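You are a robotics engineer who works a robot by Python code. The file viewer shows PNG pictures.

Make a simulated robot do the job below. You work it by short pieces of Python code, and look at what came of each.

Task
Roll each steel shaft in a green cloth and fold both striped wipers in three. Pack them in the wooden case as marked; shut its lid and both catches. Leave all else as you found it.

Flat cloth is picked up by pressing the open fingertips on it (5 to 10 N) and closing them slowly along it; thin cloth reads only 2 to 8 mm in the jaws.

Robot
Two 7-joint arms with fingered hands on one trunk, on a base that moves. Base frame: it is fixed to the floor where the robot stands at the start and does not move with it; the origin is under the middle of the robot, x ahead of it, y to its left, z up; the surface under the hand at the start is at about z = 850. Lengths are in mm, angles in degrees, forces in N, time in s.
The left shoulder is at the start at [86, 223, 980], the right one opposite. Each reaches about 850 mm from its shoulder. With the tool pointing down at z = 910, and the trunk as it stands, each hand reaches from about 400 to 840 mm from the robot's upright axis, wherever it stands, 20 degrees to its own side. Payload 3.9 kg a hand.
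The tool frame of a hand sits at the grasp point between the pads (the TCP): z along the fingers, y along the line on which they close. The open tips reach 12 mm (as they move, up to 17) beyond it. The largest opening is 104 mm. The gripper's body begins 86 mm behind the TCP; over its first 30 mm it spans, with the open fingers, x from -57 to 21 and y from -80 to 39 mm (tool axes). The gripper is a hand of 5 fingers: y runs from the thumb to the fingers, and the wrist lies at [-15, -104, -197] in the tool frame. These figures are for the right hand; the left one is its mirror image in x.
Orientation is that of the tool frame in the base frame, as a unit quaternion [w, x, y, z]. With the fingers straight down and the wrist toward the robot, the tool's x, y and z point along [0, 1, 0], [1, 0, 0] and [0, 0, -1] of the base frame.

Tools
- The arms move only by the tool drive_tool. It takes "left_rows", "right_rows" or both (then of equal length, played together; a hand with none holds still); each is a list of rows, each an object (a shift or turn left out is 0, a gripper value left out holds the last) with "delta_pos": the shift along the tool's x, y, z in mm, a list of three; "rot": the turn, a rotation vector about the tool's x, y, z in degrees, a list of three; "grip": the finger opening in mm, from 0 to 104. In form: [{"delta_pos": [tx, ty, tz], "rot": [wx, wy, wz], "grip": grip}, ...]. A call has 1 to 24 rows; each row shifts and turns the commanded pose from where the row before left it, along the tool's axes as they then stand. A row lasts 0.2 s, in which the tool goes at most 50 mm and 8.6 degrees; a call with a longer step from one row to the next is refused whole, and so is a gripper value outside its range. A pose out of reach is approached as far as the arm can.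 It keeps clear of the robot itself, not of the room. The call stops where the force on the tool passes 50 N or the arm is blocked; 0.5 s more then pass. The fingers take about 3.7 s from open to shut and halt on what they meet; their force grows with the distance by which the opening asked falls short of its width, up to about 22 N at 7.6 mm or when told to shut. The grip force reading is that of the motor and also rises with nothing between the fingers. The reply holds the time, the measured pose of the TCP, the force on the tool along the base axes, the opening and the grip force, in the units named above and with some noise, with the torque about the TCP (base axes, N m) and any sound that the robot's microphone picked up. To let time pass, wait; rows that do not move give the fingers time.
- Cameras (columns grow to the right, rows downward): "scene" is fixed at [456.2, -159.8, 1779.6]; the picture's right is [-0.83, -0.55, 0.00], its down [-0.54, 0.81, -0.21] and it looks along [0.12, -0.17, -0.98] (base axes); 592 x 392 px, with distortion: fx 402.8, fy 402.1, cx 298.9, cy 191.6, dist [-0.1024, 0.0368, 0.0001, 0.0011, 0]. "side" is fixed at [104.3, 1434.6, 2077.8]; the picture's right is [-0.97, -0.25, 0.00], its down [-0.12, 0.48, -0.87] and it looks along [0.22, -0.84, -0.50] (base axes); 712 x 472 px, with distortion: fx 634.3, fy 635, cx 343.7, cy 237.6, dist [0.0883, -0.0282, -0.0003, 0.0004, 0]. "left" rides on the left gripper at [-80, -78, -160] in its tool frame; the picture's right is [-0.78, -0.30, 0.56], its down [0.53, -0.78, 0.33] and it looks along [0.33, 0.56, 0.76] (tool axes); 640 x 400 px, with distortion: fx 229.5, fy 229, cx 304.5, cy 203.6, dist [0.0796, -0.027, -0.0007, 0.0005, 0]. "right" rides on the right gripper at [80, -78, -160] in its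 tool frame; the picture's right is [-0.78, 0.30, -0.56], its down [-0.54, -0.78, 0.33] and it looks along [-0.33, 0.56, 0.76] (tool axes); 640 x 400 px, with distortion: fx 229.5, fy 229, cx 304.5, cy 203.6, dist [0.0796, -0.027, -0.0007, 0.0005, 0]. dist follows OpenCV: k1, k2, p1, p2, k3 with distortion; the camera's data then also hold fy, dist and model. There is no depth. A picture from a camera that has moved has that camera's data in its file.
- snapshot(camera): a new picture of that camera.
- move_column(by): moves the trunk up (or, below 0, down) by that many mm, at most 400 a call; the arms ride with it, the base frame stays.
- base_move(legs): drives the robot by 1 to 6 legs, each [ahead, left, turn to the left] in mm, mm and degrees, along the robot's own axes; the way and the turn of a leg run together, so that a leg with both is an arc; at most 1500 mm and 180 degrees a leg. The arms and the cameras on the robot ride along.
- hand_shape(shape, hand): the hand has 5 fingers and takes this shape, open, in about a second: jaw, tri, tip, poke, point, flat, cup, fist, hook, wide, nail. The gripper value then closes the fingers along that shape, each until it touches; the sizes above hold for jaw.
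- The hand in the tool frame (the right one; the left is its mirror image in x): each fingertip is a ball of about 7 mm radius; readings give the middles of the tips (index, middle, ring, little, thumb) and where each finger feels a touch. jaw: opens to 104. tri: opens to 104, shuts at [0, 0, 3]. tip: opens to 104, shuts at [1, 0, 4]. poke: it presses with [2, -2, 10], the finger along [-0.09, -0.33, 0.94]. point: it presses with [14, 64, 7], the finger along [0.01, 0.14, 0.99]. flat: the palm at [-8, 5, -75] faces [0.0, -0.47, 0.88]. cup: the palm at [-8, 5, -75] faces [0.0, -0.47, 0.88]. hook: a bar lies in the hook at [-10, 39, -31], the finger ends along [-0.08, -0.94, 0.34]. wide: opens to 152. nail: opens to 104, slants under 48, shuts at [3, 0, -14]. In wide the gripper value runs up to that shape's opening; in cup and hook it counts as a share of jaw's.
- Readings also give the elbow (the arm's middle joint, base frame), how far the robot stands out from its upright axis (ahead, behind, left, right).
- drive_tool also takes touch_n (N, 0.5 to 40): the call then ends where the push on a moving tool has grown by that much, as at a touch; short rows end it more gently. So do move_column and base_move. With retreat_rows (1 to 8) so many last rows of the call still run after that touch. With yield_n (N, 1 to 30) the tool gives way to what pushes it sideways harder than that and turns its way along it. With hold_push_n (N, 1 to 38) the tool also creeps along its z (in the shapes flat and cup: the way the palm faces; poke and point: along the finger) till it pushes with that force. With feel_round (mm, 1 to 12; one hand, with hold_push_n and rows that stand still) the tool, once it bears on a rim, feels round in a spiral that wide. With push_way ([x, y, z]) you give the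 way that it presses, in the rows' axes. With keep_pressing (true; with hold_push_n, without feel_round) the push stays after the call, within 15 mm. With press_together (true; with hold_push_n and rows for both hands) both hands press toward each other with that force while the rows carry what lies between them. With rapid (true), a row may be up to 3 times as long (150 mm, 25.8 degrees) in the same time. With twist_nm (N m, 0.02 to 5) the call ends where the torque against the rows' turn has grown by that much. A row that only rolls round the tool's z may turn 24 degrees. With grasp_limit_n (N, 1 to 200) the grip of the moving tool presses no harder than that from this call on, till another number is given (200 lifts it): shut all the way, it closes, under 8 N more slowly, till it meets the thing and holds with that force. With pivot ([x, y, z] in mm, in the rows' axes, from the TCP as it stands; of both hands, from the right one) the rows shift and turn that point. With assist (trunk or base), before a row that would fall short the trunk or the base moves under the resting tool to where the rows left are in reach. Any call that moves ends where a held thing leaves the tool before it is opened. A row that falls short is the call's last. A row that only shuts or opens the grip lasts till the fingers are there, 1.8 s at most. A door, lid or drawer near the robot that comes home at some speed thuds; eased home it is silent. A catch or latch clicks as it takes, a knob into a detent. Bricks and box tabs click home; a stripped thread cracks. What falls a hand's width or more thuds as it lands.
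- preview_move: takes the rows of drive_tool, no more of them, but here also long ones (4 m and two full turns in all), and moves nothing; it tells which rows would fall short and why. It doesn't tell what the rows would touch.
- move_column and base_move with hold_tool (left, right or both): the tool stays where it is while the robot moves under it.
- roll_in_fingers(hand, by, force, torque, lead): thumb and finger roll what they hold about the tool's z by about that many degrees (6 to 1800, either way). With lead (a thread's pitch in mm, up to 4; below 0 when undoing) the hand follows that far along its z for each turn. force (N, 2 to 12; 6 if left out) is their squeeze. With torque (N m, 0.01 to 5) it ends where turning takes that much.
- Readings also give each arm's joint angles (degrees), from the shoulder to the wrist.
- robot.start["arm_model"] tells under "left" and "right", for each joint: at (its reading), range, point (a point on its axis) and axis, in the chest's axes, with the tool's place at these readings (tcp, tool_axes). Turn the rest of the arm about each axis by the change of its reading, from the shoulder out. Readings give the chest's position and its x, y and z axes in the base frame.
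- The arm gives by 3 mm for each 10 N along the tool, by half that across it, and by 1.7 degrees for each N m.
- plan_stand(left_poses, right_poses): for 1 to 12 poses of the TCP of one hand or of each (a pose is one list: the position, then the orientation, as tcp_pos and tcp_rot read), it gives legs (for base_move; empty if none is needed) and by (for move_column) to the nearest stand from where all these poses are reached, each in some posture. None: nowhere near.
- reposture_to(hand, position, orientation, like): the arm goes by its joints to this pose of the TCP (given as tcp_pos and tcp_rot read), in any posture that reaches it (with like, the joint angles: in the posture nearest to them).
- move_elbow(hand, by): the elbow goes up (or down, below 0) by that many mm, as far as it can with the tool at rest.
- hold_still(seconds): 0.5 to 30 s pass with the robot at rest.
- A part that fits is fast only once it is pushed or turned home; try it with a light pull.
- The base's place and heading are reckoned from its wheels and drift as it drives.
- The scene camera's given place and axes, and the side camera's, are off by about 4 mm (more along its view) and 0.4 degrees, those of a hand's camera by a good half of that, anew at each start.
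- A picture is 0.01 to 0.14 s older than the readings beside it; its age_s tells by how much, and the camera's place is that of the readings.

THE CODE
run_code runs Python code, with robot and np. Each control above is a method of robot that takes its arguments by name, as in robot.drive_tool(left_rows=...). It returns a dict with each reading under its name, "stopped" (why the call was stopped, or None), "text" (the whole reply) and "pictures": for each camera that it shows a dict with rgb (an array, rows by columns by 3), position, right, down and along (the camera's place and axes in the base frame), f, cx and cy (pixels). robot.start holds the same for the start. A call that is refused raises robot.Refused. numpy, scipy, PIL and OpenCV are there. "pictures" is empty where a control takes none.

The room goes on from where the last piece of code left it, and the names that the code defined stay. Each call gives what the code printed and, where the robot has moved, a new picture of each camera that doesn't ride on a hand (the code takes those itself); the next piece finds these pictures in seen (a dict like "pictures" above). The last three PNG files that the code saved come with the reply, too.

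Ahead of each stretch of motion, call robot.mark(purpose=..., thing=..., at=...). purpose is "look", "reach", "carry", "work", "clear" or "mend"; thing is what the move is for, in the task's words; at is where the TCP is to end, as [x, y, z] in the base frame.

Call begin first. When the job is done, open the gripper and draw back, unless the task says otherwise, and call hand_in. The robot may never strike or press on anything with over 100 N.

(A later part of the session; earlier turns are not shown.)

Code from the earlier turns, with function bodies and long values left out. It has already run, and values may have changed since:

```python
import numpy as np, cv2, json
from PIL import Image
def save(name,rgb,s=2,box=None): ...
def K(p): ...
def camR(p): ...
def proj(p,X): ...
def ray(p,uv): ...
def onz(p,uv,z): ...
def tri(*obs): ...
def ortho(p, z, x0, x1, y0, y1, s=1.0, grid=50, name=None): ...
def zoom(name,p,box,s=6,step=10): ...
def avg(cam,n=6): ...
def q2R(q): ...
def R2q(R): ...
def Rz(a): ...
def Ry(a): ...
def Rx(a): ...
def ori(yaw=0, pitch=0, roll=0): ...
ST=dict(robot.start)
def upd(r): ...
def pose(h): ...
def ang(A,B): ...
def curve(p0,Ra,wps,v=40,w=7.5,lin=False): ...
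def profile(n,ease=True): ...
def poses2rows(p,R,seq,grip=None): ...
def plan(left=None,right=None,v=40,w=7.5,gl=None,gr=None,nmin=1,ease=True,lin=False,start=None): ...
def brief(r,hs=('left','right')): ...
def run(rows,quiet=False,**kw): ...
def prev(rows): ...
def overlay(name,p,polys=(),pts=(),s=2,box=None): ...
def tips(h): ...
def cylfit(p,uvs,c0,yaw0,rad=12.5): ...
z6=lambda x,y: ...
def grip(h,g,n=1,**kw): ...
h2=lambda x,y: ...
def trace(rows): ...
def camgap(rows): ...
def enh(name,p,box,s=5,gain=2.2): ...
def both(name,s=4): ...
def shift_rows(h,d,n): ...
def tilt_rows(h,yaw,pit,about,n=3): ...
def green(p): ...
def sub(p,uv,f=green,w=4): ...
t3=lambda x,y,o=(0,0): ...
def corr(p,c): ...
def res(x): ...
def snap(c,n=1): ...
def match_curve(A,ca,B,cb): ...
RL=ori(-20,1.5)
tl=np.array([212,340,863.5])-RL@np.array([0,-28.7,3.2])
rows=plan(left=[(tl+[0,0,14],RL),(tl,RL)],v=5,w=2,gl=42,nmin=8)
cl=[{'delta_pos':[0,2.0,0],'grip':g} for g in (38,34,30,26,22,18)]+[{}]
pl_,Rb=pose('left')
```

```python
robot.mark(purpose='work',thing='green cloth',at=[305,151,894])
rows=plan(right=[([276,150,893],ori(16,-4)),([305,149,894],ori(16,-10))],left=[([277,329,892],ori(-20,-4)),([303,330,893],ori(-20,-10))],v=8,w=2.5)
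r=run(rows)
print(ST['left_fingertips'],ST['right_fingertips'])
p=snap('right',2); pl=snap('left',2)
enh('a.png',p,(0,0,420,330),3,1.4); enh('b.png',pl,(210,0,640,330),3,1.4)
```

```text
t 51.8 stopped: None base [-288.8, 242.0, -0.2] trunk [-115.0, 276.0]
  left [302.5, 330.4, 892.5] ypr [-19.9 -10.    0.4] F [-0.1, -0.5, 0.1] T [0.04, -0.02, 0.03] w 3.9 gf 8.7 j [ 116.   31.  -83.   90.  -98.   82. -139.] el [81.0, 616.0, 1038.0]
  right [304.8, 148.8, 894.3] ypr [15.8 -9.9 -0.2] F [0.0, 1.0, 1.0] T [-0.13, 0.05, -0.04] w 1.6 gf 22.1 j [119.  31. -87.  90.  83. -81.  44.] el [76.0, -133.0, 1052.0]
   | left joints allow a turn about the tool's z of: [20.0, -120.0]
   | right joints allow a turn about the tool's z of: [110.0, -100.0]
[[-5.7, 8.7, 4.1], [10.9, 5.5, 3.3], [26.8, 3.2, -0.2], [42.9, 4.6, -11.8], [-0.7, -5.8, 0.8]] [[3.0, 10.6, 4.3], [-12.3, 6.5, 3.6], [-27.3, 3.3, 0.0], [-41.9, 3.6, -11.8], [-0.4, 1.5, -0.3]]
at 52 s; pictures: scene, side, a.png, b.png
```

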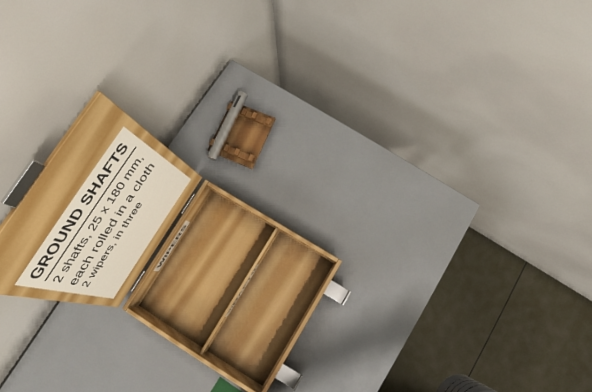

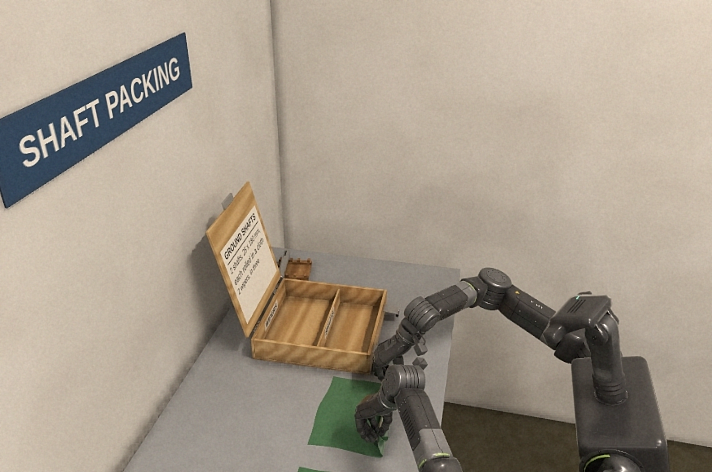

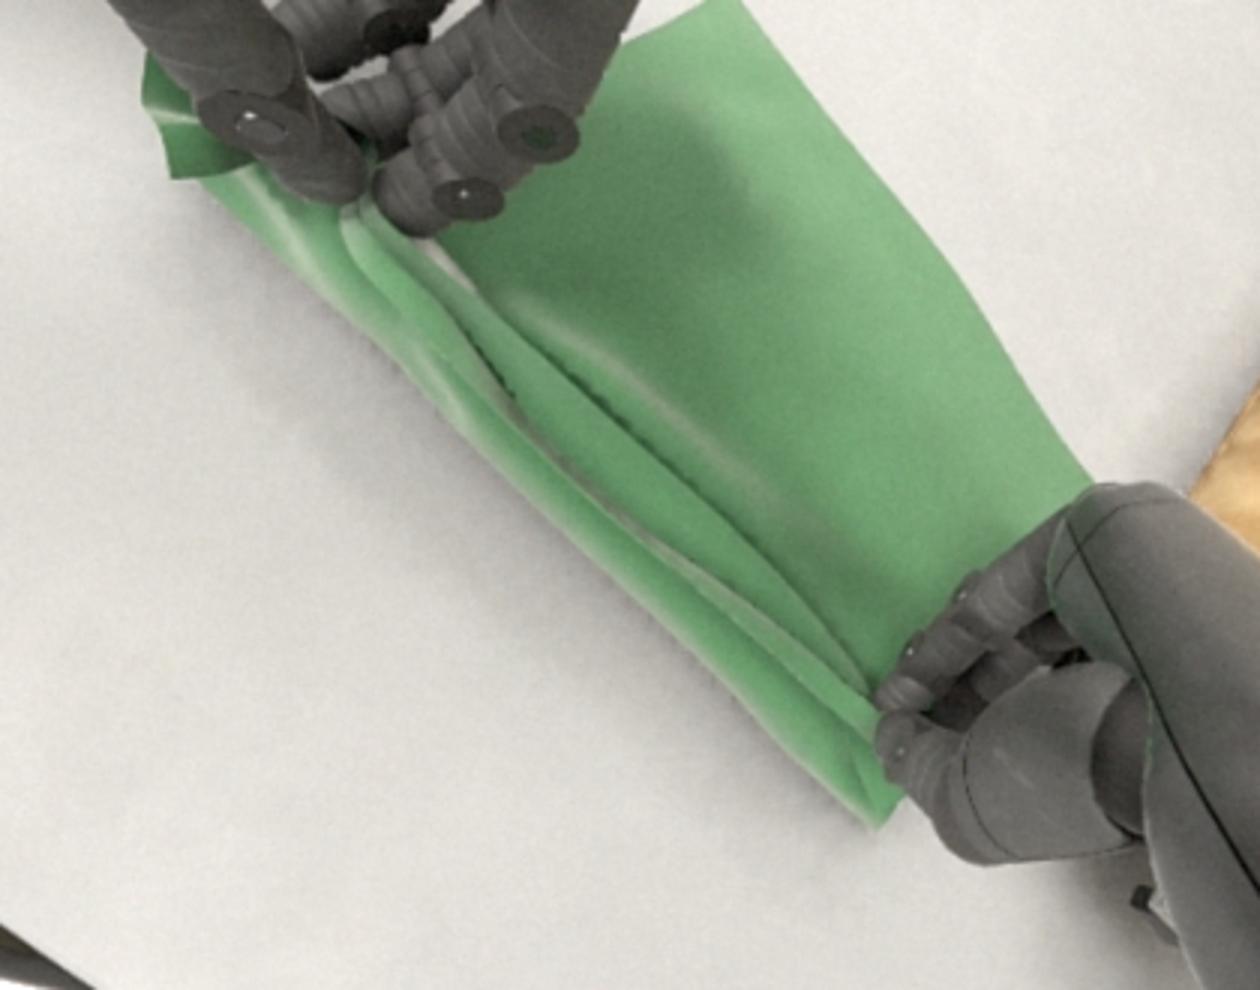

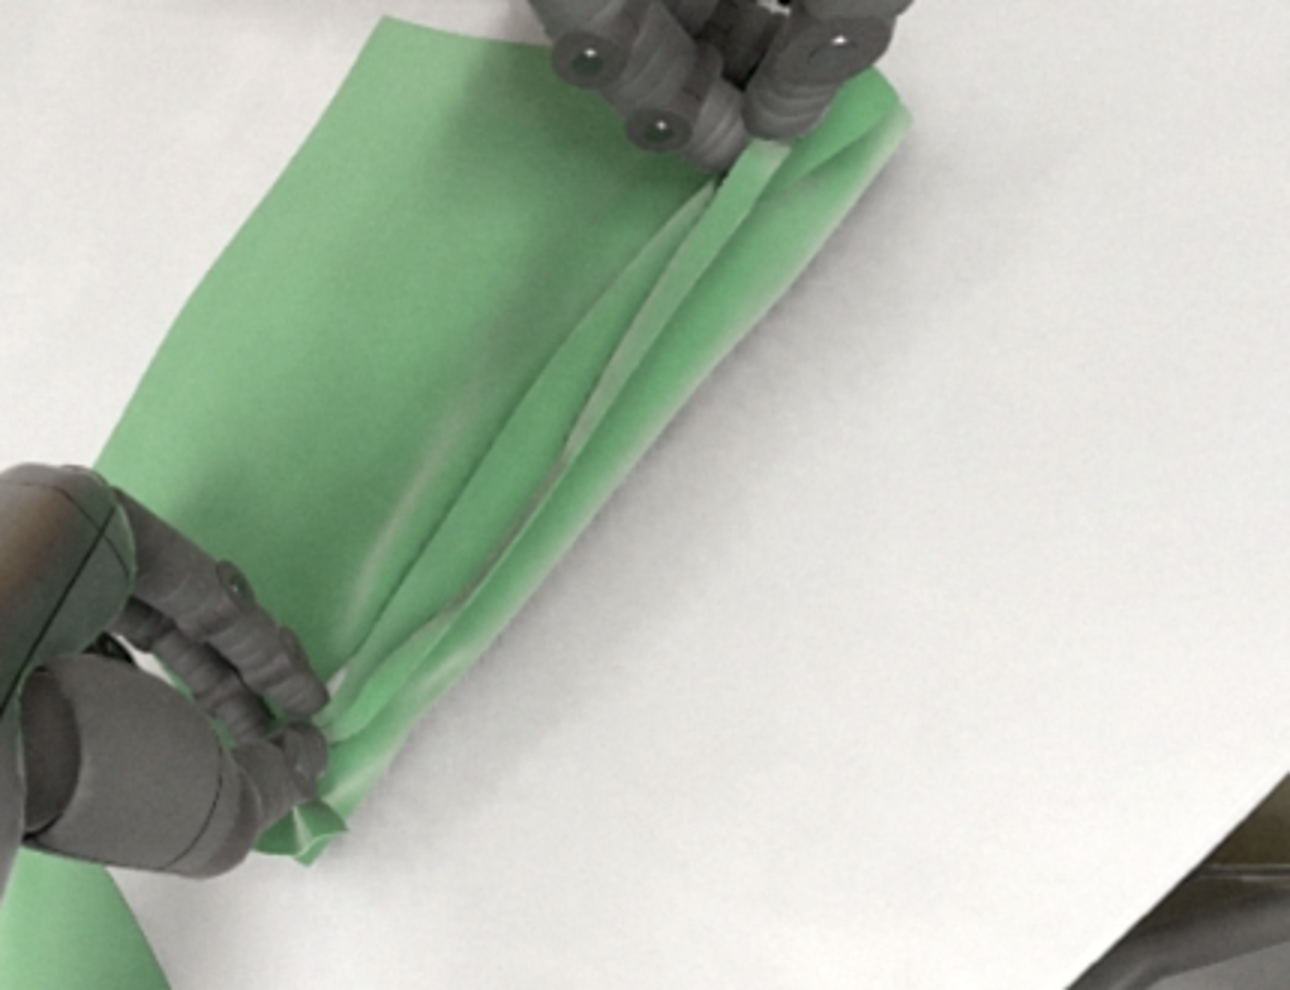

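```python
robot.mark(purpose='work',thing='green cloth',at=[340,149,878])
rows=plan(right=[([325,149,891],ori(16,-15)),([341,149,879],ori(16,-20))],left=[([322,330,890],ori(-20,-15)),([337,330,879],ori(-20,-20))],v=7,w=2.5)
r=run(rows)
p=snap('right',2); pl=snap('left',2)
enh('a.png',p,(0,0,420,330),3,1.4); enh('b.png',pl,(210,0,640,330),3,1.4)
a=ortho(p,865,240,500,90,410,2.2,20); b=ortho(pl,865,240,500,90,410,2.2,20)
Image.fromarray(np.hstack([b,a])).save('c.png')
```

```text
t 54.0 stopped: None base [-288.8, 242.0, -0.2] trunk [-115.0, 276.0]
  left [337.1, 329.5, 878.9] ypr [-19.8 -20.1  -0.2] F [-0.1, -0.6, 0.7] T [0.08, -0.03, 0.02] w 3.9 gf 9.5 j [ 115.   21.  -84.   69.  -93.   87. -151.] el [102.0, 565.0, 1037.0]
  right [341.0, 149.6, 879.0] ypr [ 16.1 -20.    0.1] F [0.3, 0.4, 0.4] T [-0.05, 0.07, 0.0] w 1.6 gf 22.2 j [118.  22. -89.  69.  90. -85.  32.] el [98.0, -82.0, 1049.0]
   | left joints allow a turn about the tool's z of: [10.0, -90.0]
   | right joints allow a turn about the tool's z of: [90.0, -70.0]
at 54 s; pictures: scene, side, a.png, b.png, c.png
```

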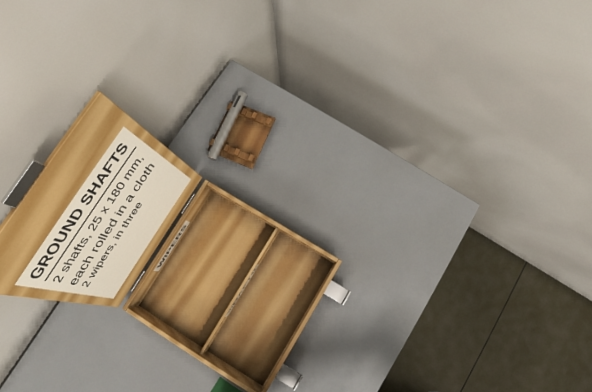

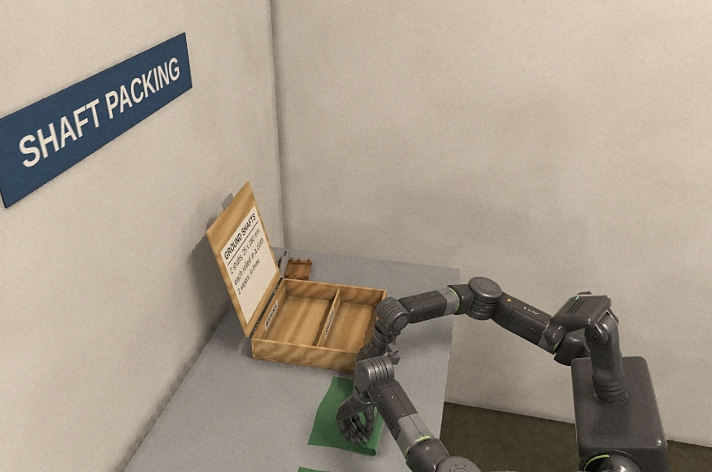

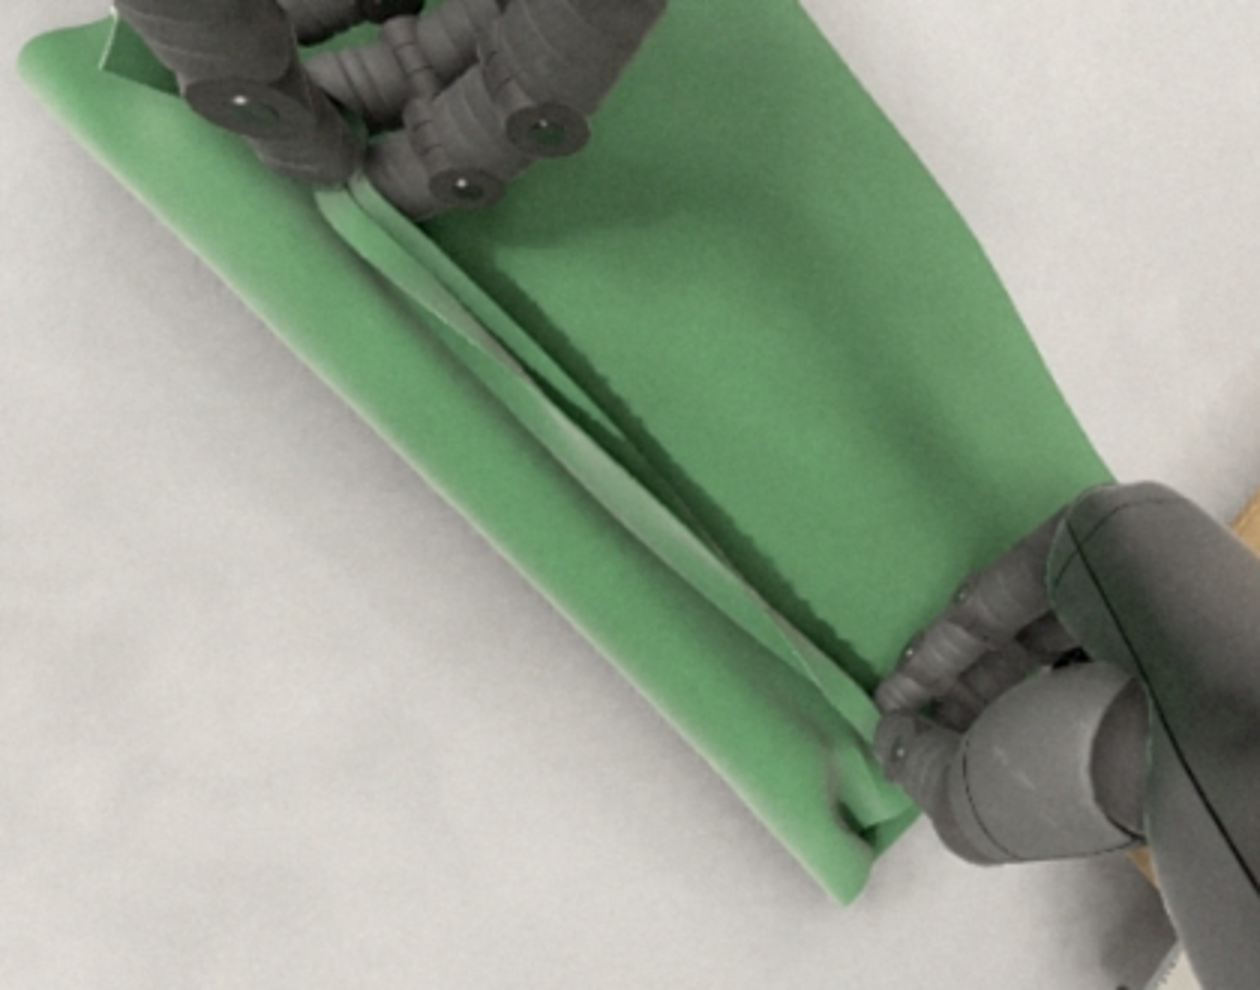

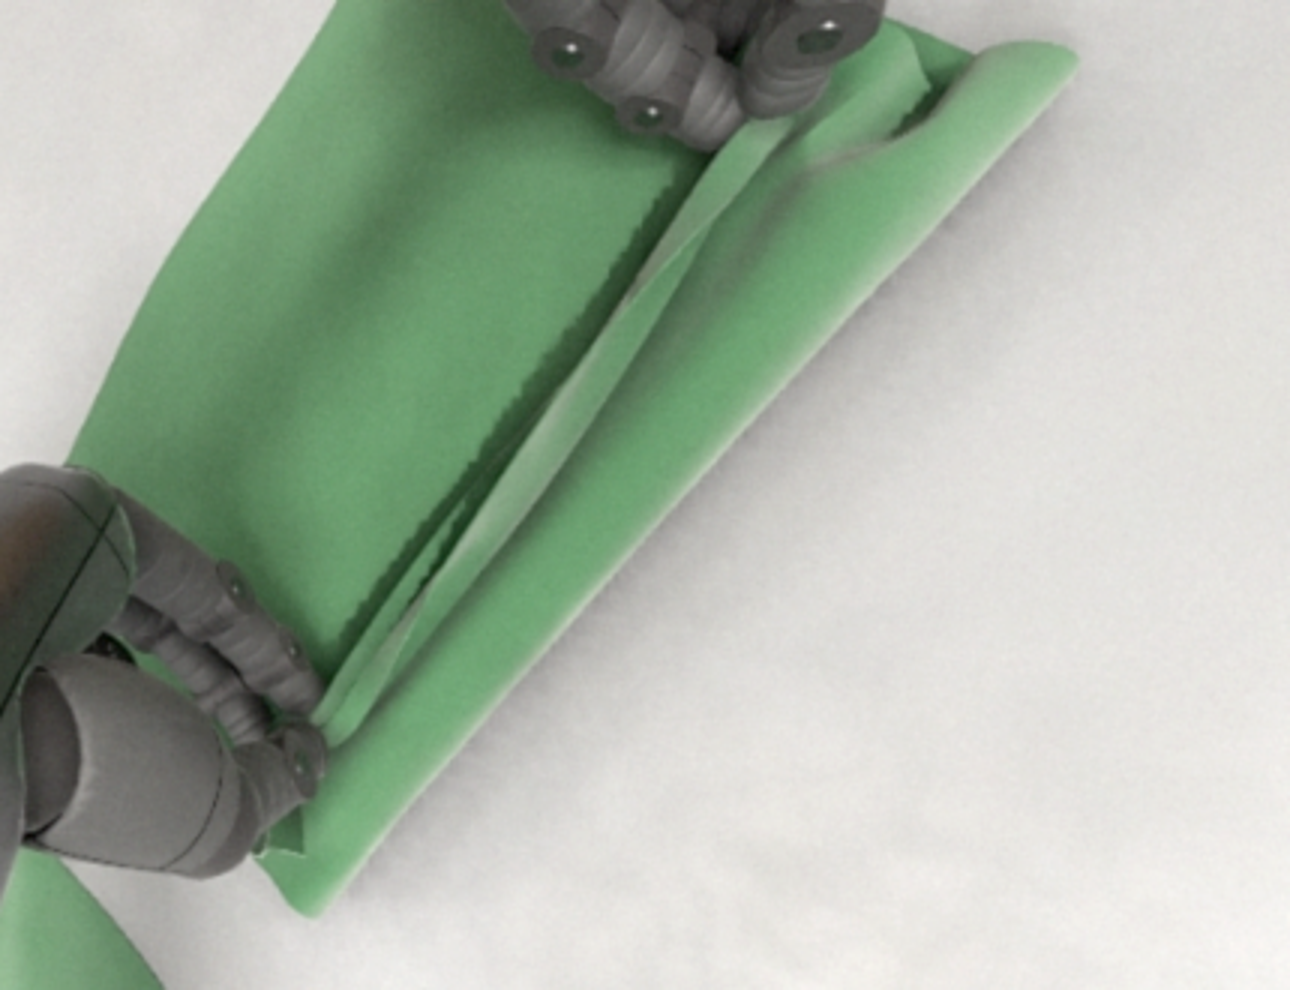

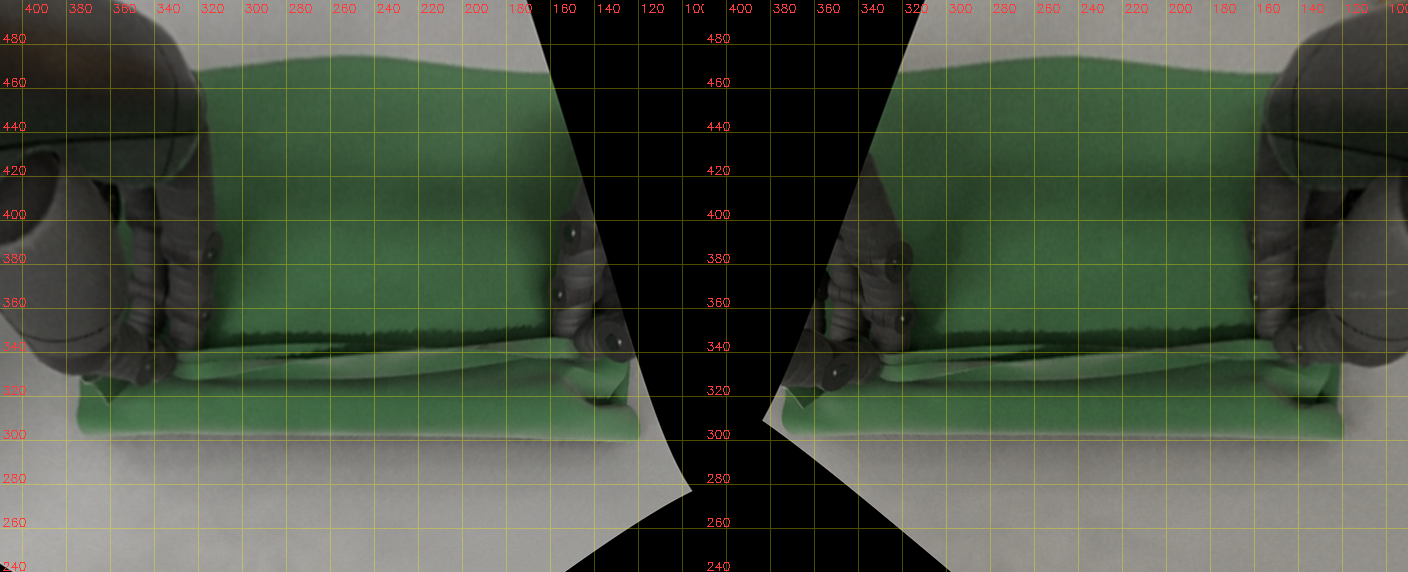

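```python
robot.mark(purpose='clear',thing='green cloth',at=[360,150,915])
pr,Ra=pose('right'); pl_,Rb=pose('left')
rows=plan(right=[(pr+[0,0,-3],Ra),(pr+[7,0,-3],Ra)],left=[(pl_+[1,0,-3],Rb),(pl_+[8,0,-3],Rb)],v=4,nmin=5,ease=False)
for k in rows:
    for x,g in zip(rows[k][1:],(6,12,17,20)): x['grip']=float(g)
r=run(rows)
pr,Ra=pose('right'); pl_,Rb=pose('left')
r=run(plan(right=[(pr+[5,0,12],Ra),(pr+[8,0,42],ori(16,-12))],left=[(pl_+[5,0,12],Rb),(pl_+[8,0,42],ori(-20,-12))],v=12,w=3))
p=snap('right',2); pl=snap('left',2)
enh('a.png',p,(0,0,420,330),3,1.4); enh('b.png',pl,(210,0,640,330),3,1.4)
a=ortho(p,865,240,500,90,410,2.2,20); b=ortho(pl,865,240,500,90,410,2.2,20)
Image.fromarray(np.hstack([b,a])).save('c.png')
```

```text
t 55.4 stopped: None base [-288.8, 242.0, -0.2] trunk [-115.0, 276.0]
  left [344.9, 330.2, 875.7] ypr [-19.8 -20.1  -0.2] F [-0.3, -0.2, 0.3] T [0.04, -0.04, 0.01] w 20.5 gf 0.1 j [ 115.   20.  -84.   67.  -93.   87. -152.] el [104.0, 561.0, 1035.0]
  right [348.2, 149.4, 875.6] ypr [ 16.1 -20.    0.1] F [-0.1, 0.1, 0.6] T [-0.03, 0.02, 0.0] w 21.2 gf 0.1 j [118.  21. -89.  67.  89. -85.  30.] el [100.0, -78.0, 1047.0]
   | left joints allow a turn about the tool's z of: [10.0, -90.0]
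   | right joints allow a turn about the tool's z of: [80.0, -60.0]
t 57.0 stopped: None base [-288.8, 242.0, -0.2] trunk [-115.0, 276.0]
  left [353.2, 329.6, 917.6] ypr [-19.9 -12.3  -0.1] F [-0.1, -0.4, 0.3] T [0.07, -0.01, 0.02] w 20.5 gf 0.1 j [ 118.   23.  -82.   71.  -95.   84. -151.] el [96.0, 574.0, 1051.0]
  right [357.1, 148.9, 918.1] ypr [ 16.  -12.2  -0.1] F [0.2, 0.4, 0.2] T [-0.07, 0.05, 0.0] w 21.6 gf 0.0 j [120.  23. -86.  71.  86. -82.  32.] el [92.0, -91.0, 1062.0]
   | left joints allow a turn about the tool's z of: [10.0, -90.0]
   | right joints allow a turn about the tool's z of: [90.0, -70.0]
at 57 s; pictures: scene, side, a.png, b.png, c.png
```

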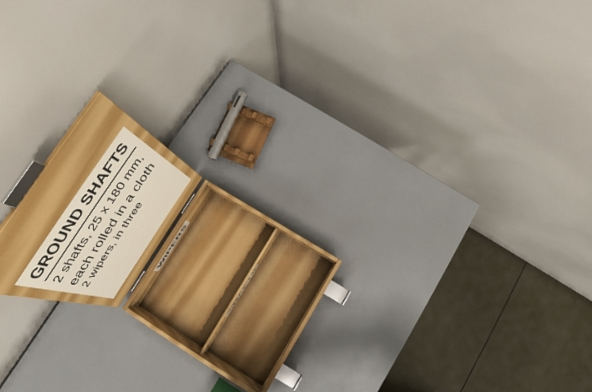

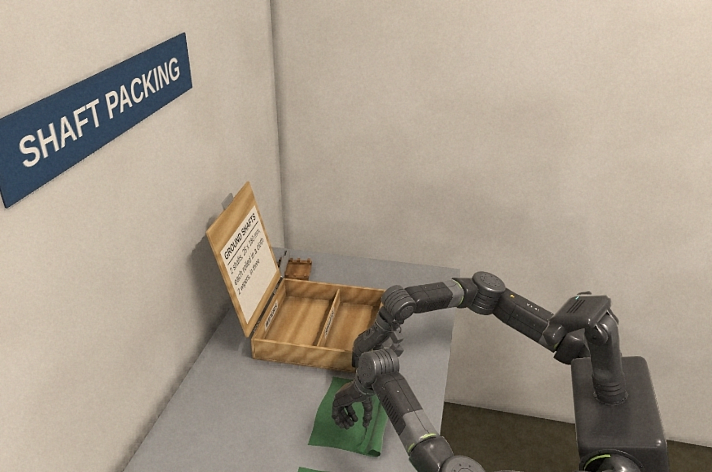

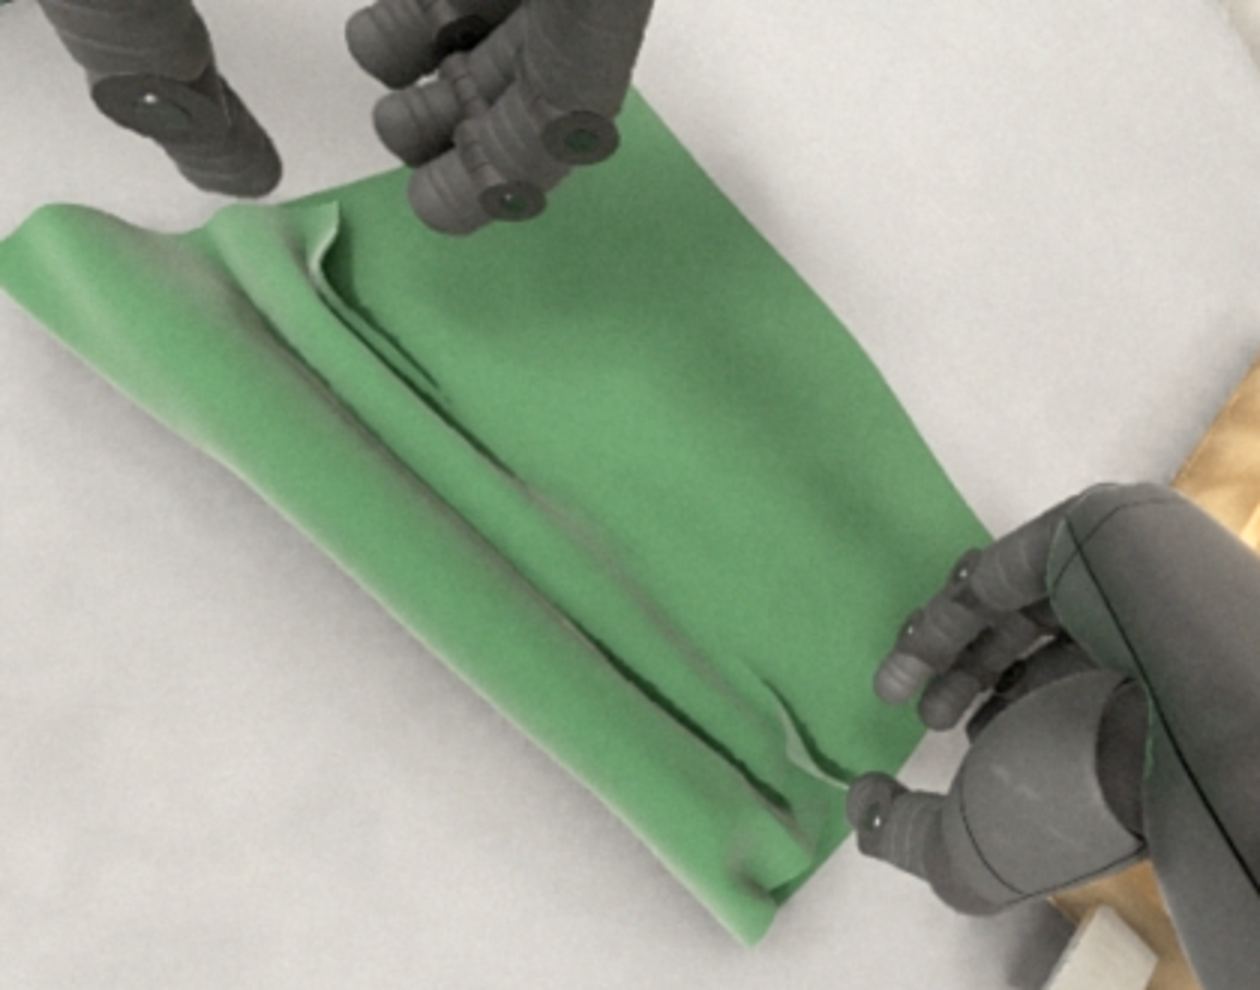

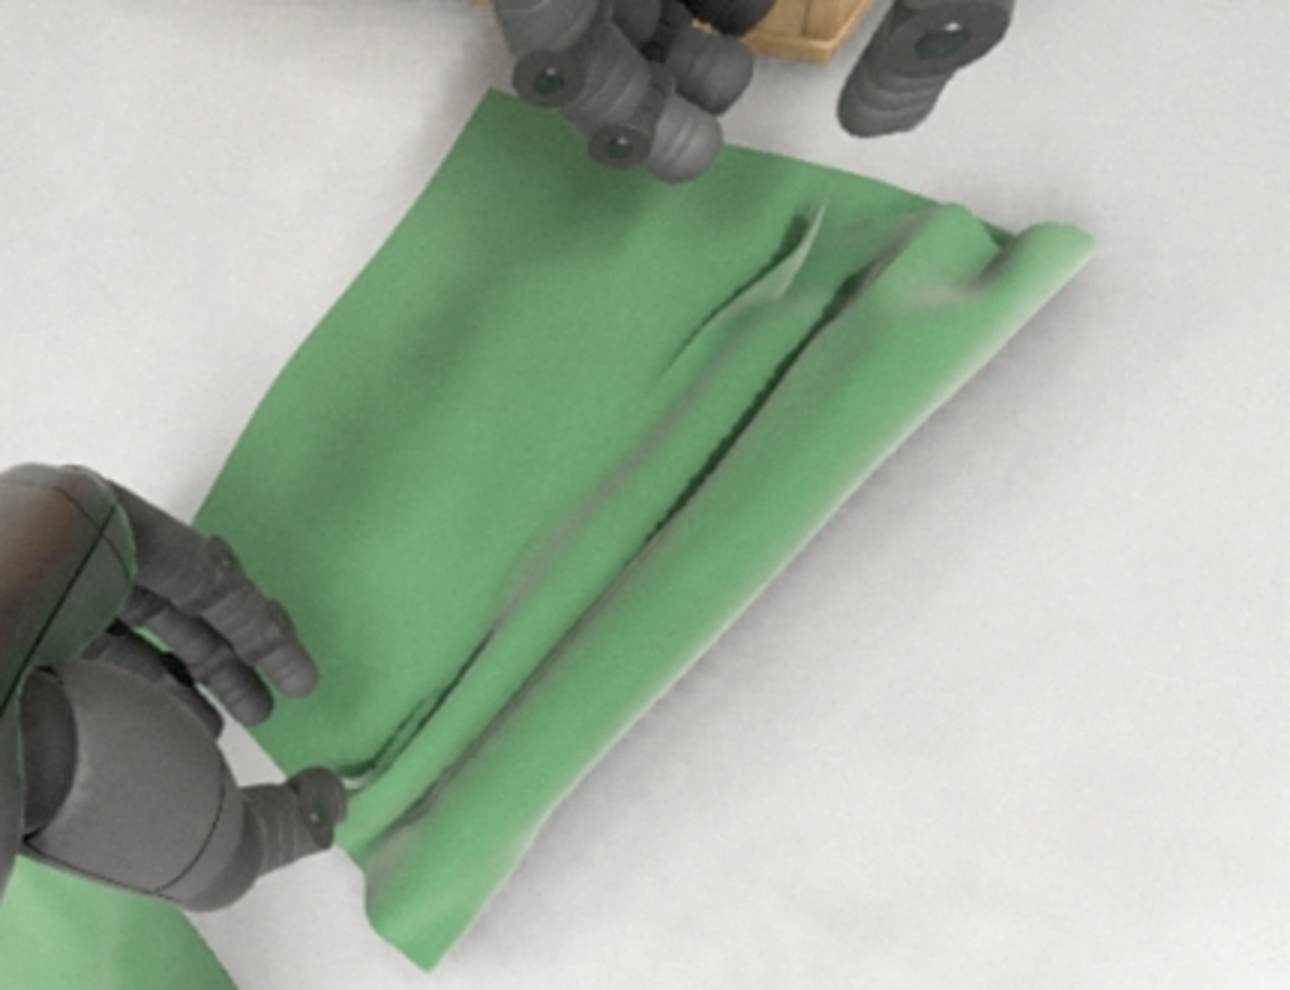

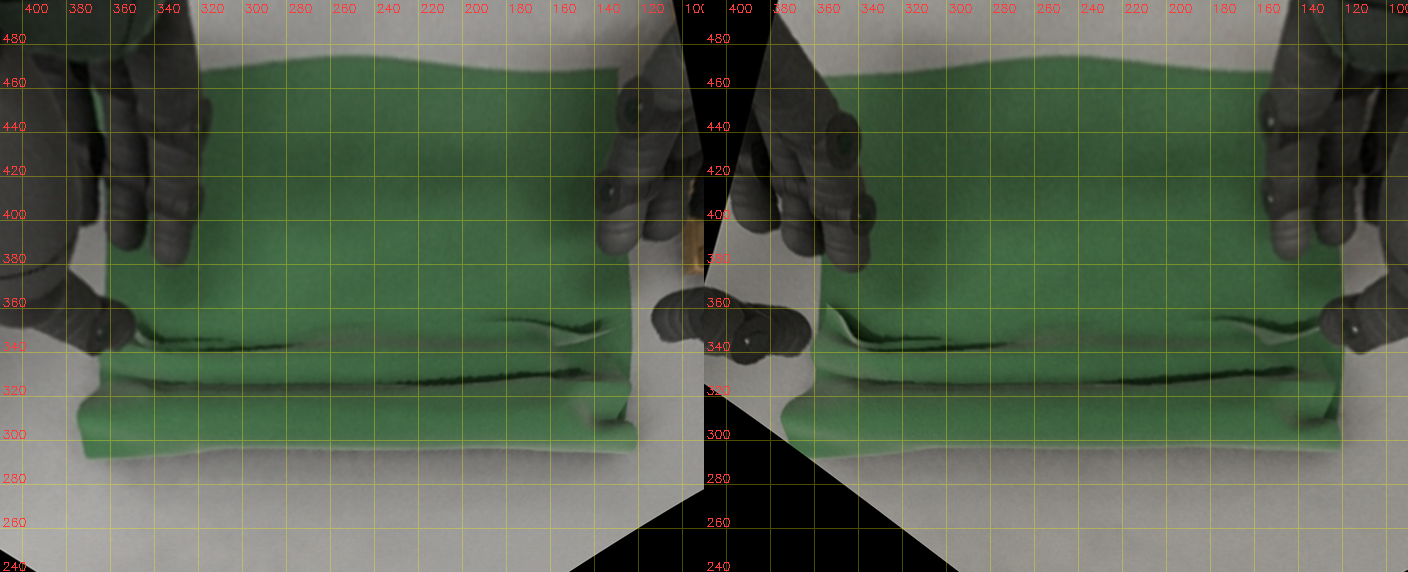

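```python
robot.mark(purpose='reach',thing='steel shaft in green cloth',at=[245,258,905])
rows=plan(right=[([320,185,925],ori(10,3)),([250,258,908],ori(0,28))],left=[([335,420,955],ori(-20,-5)),([320,490,975],ori(-20,0))],v=30,w=6,gl=42)
print(camgap(rows)); prev(rows)
r=run(rows)
r=upd(robot.hand_shape(shape='flat',hand='right')); brief(r,['right'])
print(ST['right_fingertips']); print((tips('right')-pose('right')[0]).round(1))
p=snap('right',2); pl=snap('left',2)
save('a.png',p['rgb'],2); save('b.png',pl['rgb'],2)
```

```text
[59, 71, 88, 107, 127, 149, 172, 188, 196]
9 rows: every row is in reach
left fingertips at the last pose, as now bent (base frame): [[334.0, 479.0, 971.0], [339.0, 495.0, 971.0], [346.0, 509.0, 974.0], [352.0, 524.0, 987.0], [303.0, 496.0, 972.0]]
right fingertips at the last pose, as now bent (base frame): [[266.0, 265.0, 912.0], [266.0, 248.0, 912.0], [265.0, 232.0, 916.0], [260.0, 217.0, 927.0], [234.0, 259.0, 896.0]]
t 60.0 stopped: None base [-288.8, 242.0, -0.2] trunk [-115.0, 276.0]
  left [319.6, 490.6, 975.4] ypr [-20.1   0.3   0.1] F [-0.1, -0.3, 0.0] T [0.04, -0.02, 0.03] w 41.4 gf 0.0 j [ 120.   51.  -76.   90.  -93.   80. -160.] el [7.0, 708.0, 1042.9]
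  right [248.9, 258.7, 907.3] ypr [ 0.  27.8  0.3] F [0.1, 0.8, 0.4] T [-0.07, 0.04, -0.08] w 21.6 gf 0.1 j [124.  17. -97. 120.  41. -95. 103.] el [97.0, -56.0, 1080.0]
   | left joints allow a turn about the tool's z of: [10.0, -140.0]
   | right joints allow a turn about the tool's z of: [80.0, -250.0]
t 60.9 stopped: None base [-288.8, 242.0, -0.2] trunk [-115.0, 276.0]
  right [249.5, 258.5, 907.3] ypr [ 0.  27.8  0.3] F [0.4, 0.5, 0.6] T [-0.04, 0.08, -0.05] w 95.9 gf 0.1 j [124.  17. -97. 120.  41. -95. 103.] el [97.0, -56.0, 1080.0]
[[11.2, 91.8, -20.7], [-9.6, 102.8, -17.4], [-32.5, 90.5, -18.5], [-54.6, 68.6, -30.2], [46.6, 53.0, -46.3]]
[[ 71.5  11.1  61.2]
 [ 82.8  -9.7  63.3]
 [ 71.5 -32.6  58.4]
 [ 46.7 -54.8  58.4]
 [ 25.1  46.3  65.9]]
at 61 s; pictures: scene, side, a.png, b.png
```

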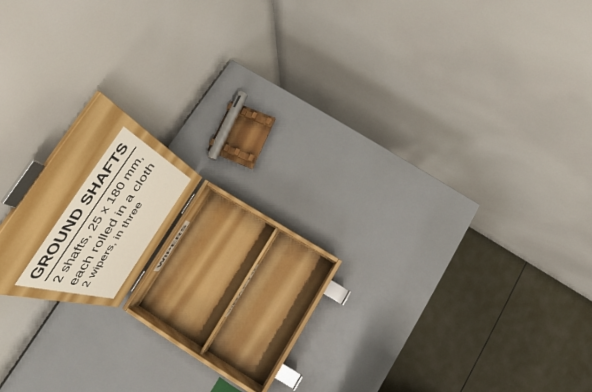

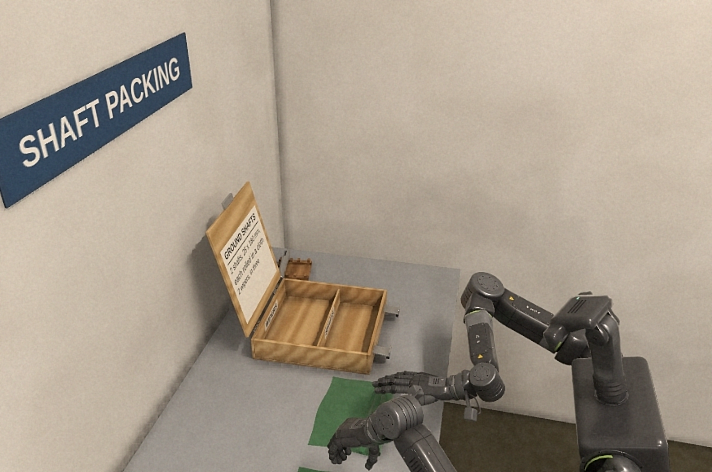

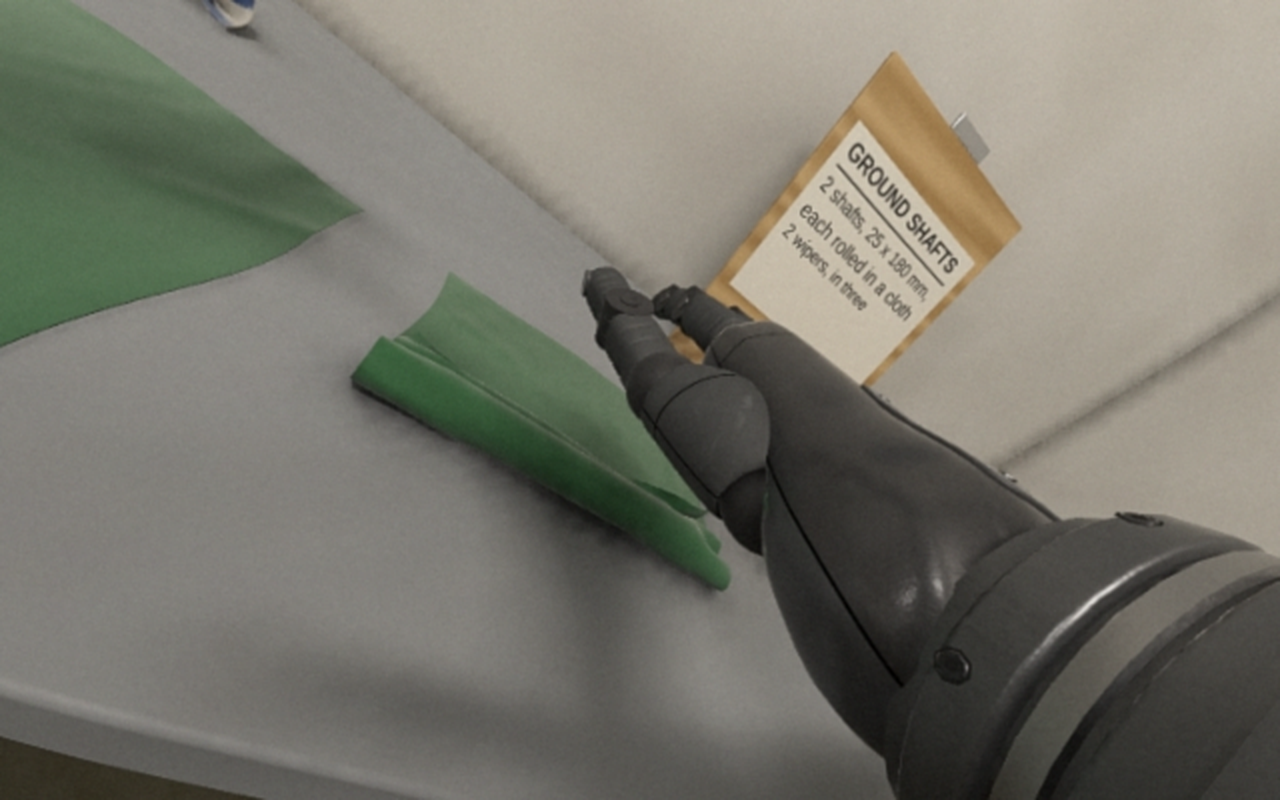

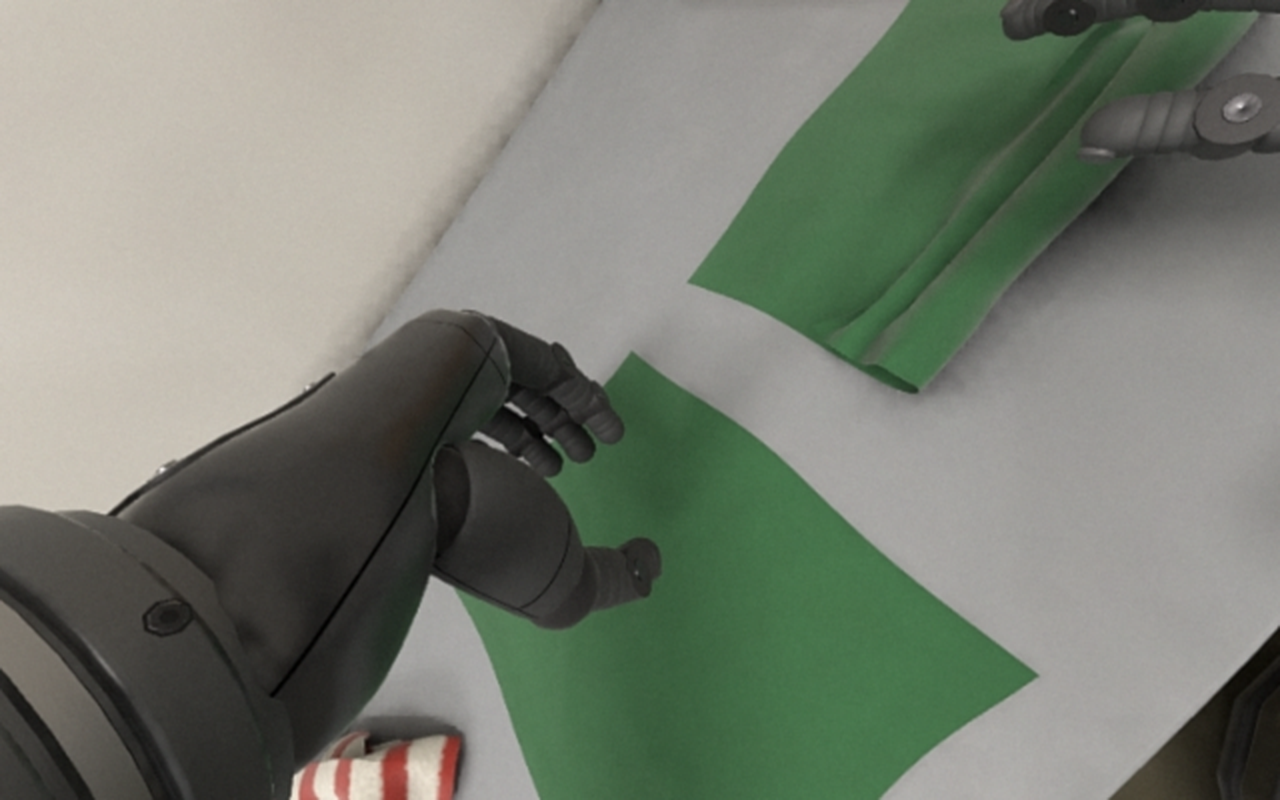

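```python
p0,Rc=pose('right')
def onplane(p,uv,X,n):
    d=ray(p,uv); return p['position']+d*np.dot(np.array(X)-p['position'],n)/np.dot(d,n)
for uv in [(585,290),(598,340),(628,392),(660,445),(715,508),(750,552),(775,620),(830,710),(885,760)]:
    print(uv,[ (onplane(p,h2(*uv),p0+Rc@[x,0,0],Rc[:,0])-p0).round()[[0,2]] for x in (0,10,20,30,40)])
zoom('a.png',seen['side'],(360,340,520,440),8)
enh('b.png',pl,(440,0,640,120),6,1.6)
```

```text
(585, 290) [array([361., -36.]), array([296., -18.]), array([232.,   0.]), array([168.,  18.]), array([104.,  36.])]
(598, 340) [array([168.,  -5.]), array([128.,   9.]), array([88., 23.]), array([49., 37.]), array([ 9., 52.])]
(628, 392) [array([53., 23.]), array([28., 34.]), array([ 2., 44.]), array([-23.,  55.]), array([-48.,  66.])]
(660, 445) [array([-8., 39.]), array([-25.,  47.]), array([-43.,  56.]), array([-60.,  65.]), array([-78.,  73.])]
(715, 508) [array([-53.,  55.]), array([-65.,  61.]), array([-77.,  68.]), array([-88.,  75.]), array([-100.,   81.])]
(750, 552) [array([-72.,  61.]), array([-81.,  67.]), array([-91.,  72.]), array([-100.,   78.]), array([-110.,   84.])]
(775, 620) [array([-89.,  61.]), array([-96.,  67.]), array([-103.,   73.]), array([-111.,   79.]), array([-118.,   84.])]
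(830, 710) [array([-106.,   65.]), array([-111.,   71.]), array([-117.,   76.]), array([-122.,   81.]), array([-127.,   86.])]
(885, 760) [array([-115.,   71.]), array([-119.,   75.]), array([-123.,   80.]), array([-127.,   84.]), array([-131.,   89.])]
at 61 s; pictures: a.png, b.png
```

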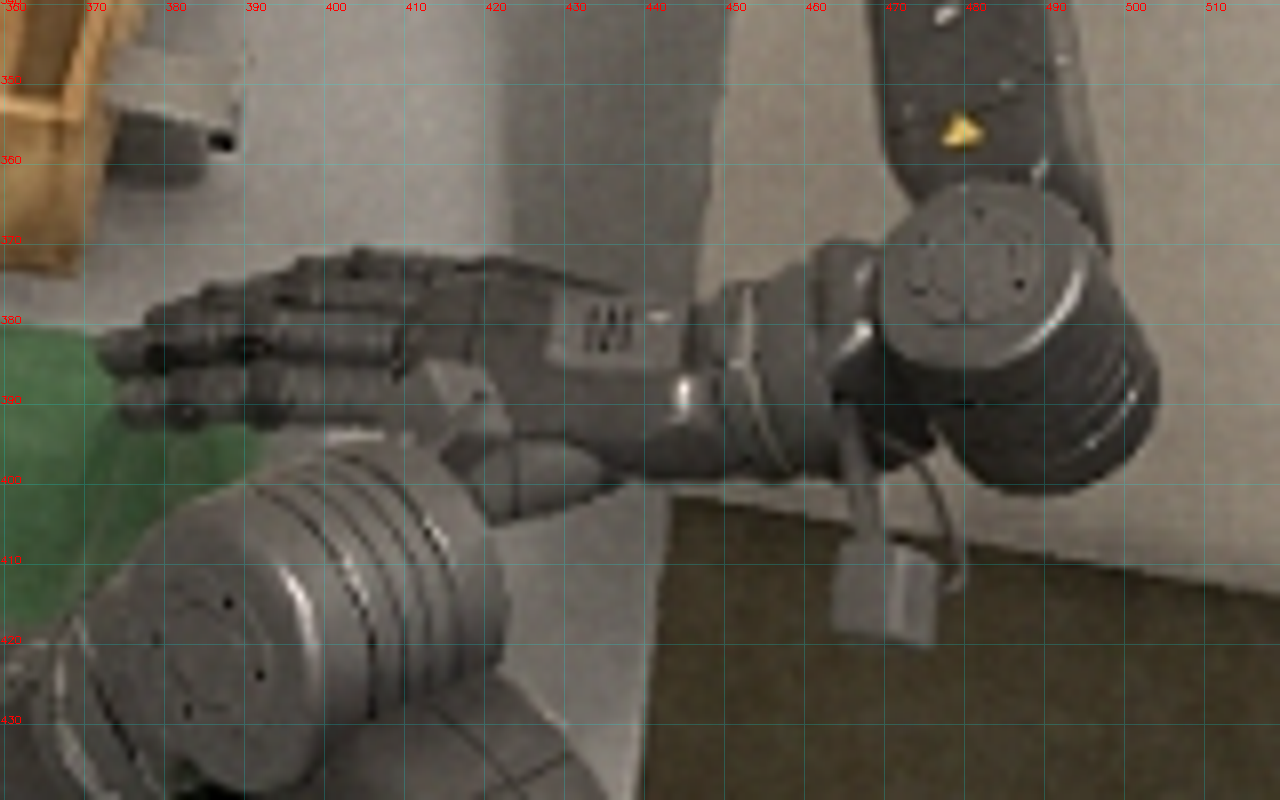

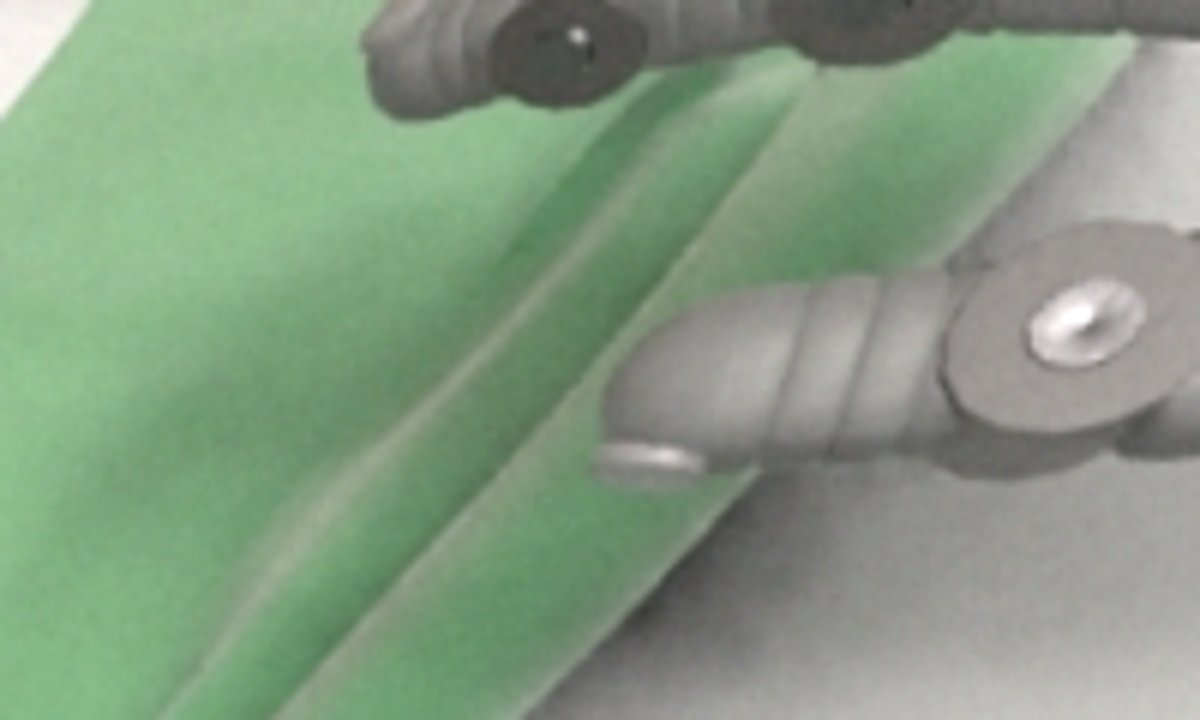

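```python
RF=ori(0,28)
prev(plan(right=[([246,256,826],RF),([440,256,812],RF)],lin=True))
robot.mark(purpose='reach',thing='steel shaft in green cloth',at=[247,256,827])
r=run(plan(right=[([247,256,836],RF)],v=25))
r=run({'right_rows':shift_rows('right',[0,0,-5],2)+[{}]*5},hold_push_n=4)
print((tips('right')).round(1))
p=snap('right',2); pl=snap('left',2)
enh('a.png',p,(100,60,420,320),3,1.5); enh('b.png',pl,(320,0,640,240),3,1.4)
```

```text
9 rows: every row is in reach
right fingertips at the last pose, as now bent (base frame): [[512.0, 266.0, 875.0], [522.0, 245.0, 876.0], [512.0, 223.0, 872.0], [487.0, 200.0, 872.0], [465.0, 301.0, 878.0]]
t 62.2 stopped: None base [-288.8, 242.0, -0.2] trunk [-115.0, 276.0]
  right [247.2, 255.5, 836.4] ypr [-0.3 28.2 -0.2] F [0.1, 0.3, 0.5] T [-0.03, 0.06, -0.02] w 0.0 gf 0.1 j [ 117.   15. -104.  121.   32.  -96.  110.] el [109.0, -47.0, 1042.0]
   | right joints allow a turn about the tool's z of: [70.0, -80.0]
t 64.0 stopped: None base [-288.8, 242.0, -0.2] trunk [-115.0, 276.0]
  right [246.9, 256.3, 822.6] ypr [-0.2 28.1 -0.2] F [-0.1, 0.3, 0.7] T [-0.03, 0.06, -0.02] w 0.0 gf 0.0 j [ 116.   15. -106.  121.   30.  -96.  111.] el [111.0, -45.0, 1033.0]
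   | left_mean force: [0.11, -0.26, 0.05]
   | right_mean force: [0.04, 0.3, 0.67]
   | right joints allow a turn about the tool's z of: [70.0, -90.0]
[[319.7 268.3 889.3]
 [332.  245.1 889.6]
 [321.1 223.7 890.3]
 [295.5 202.  889.7]
 [274.5 296.1 890.5]]
at 64 s; pictures: scene, side, a.png, b.png
```

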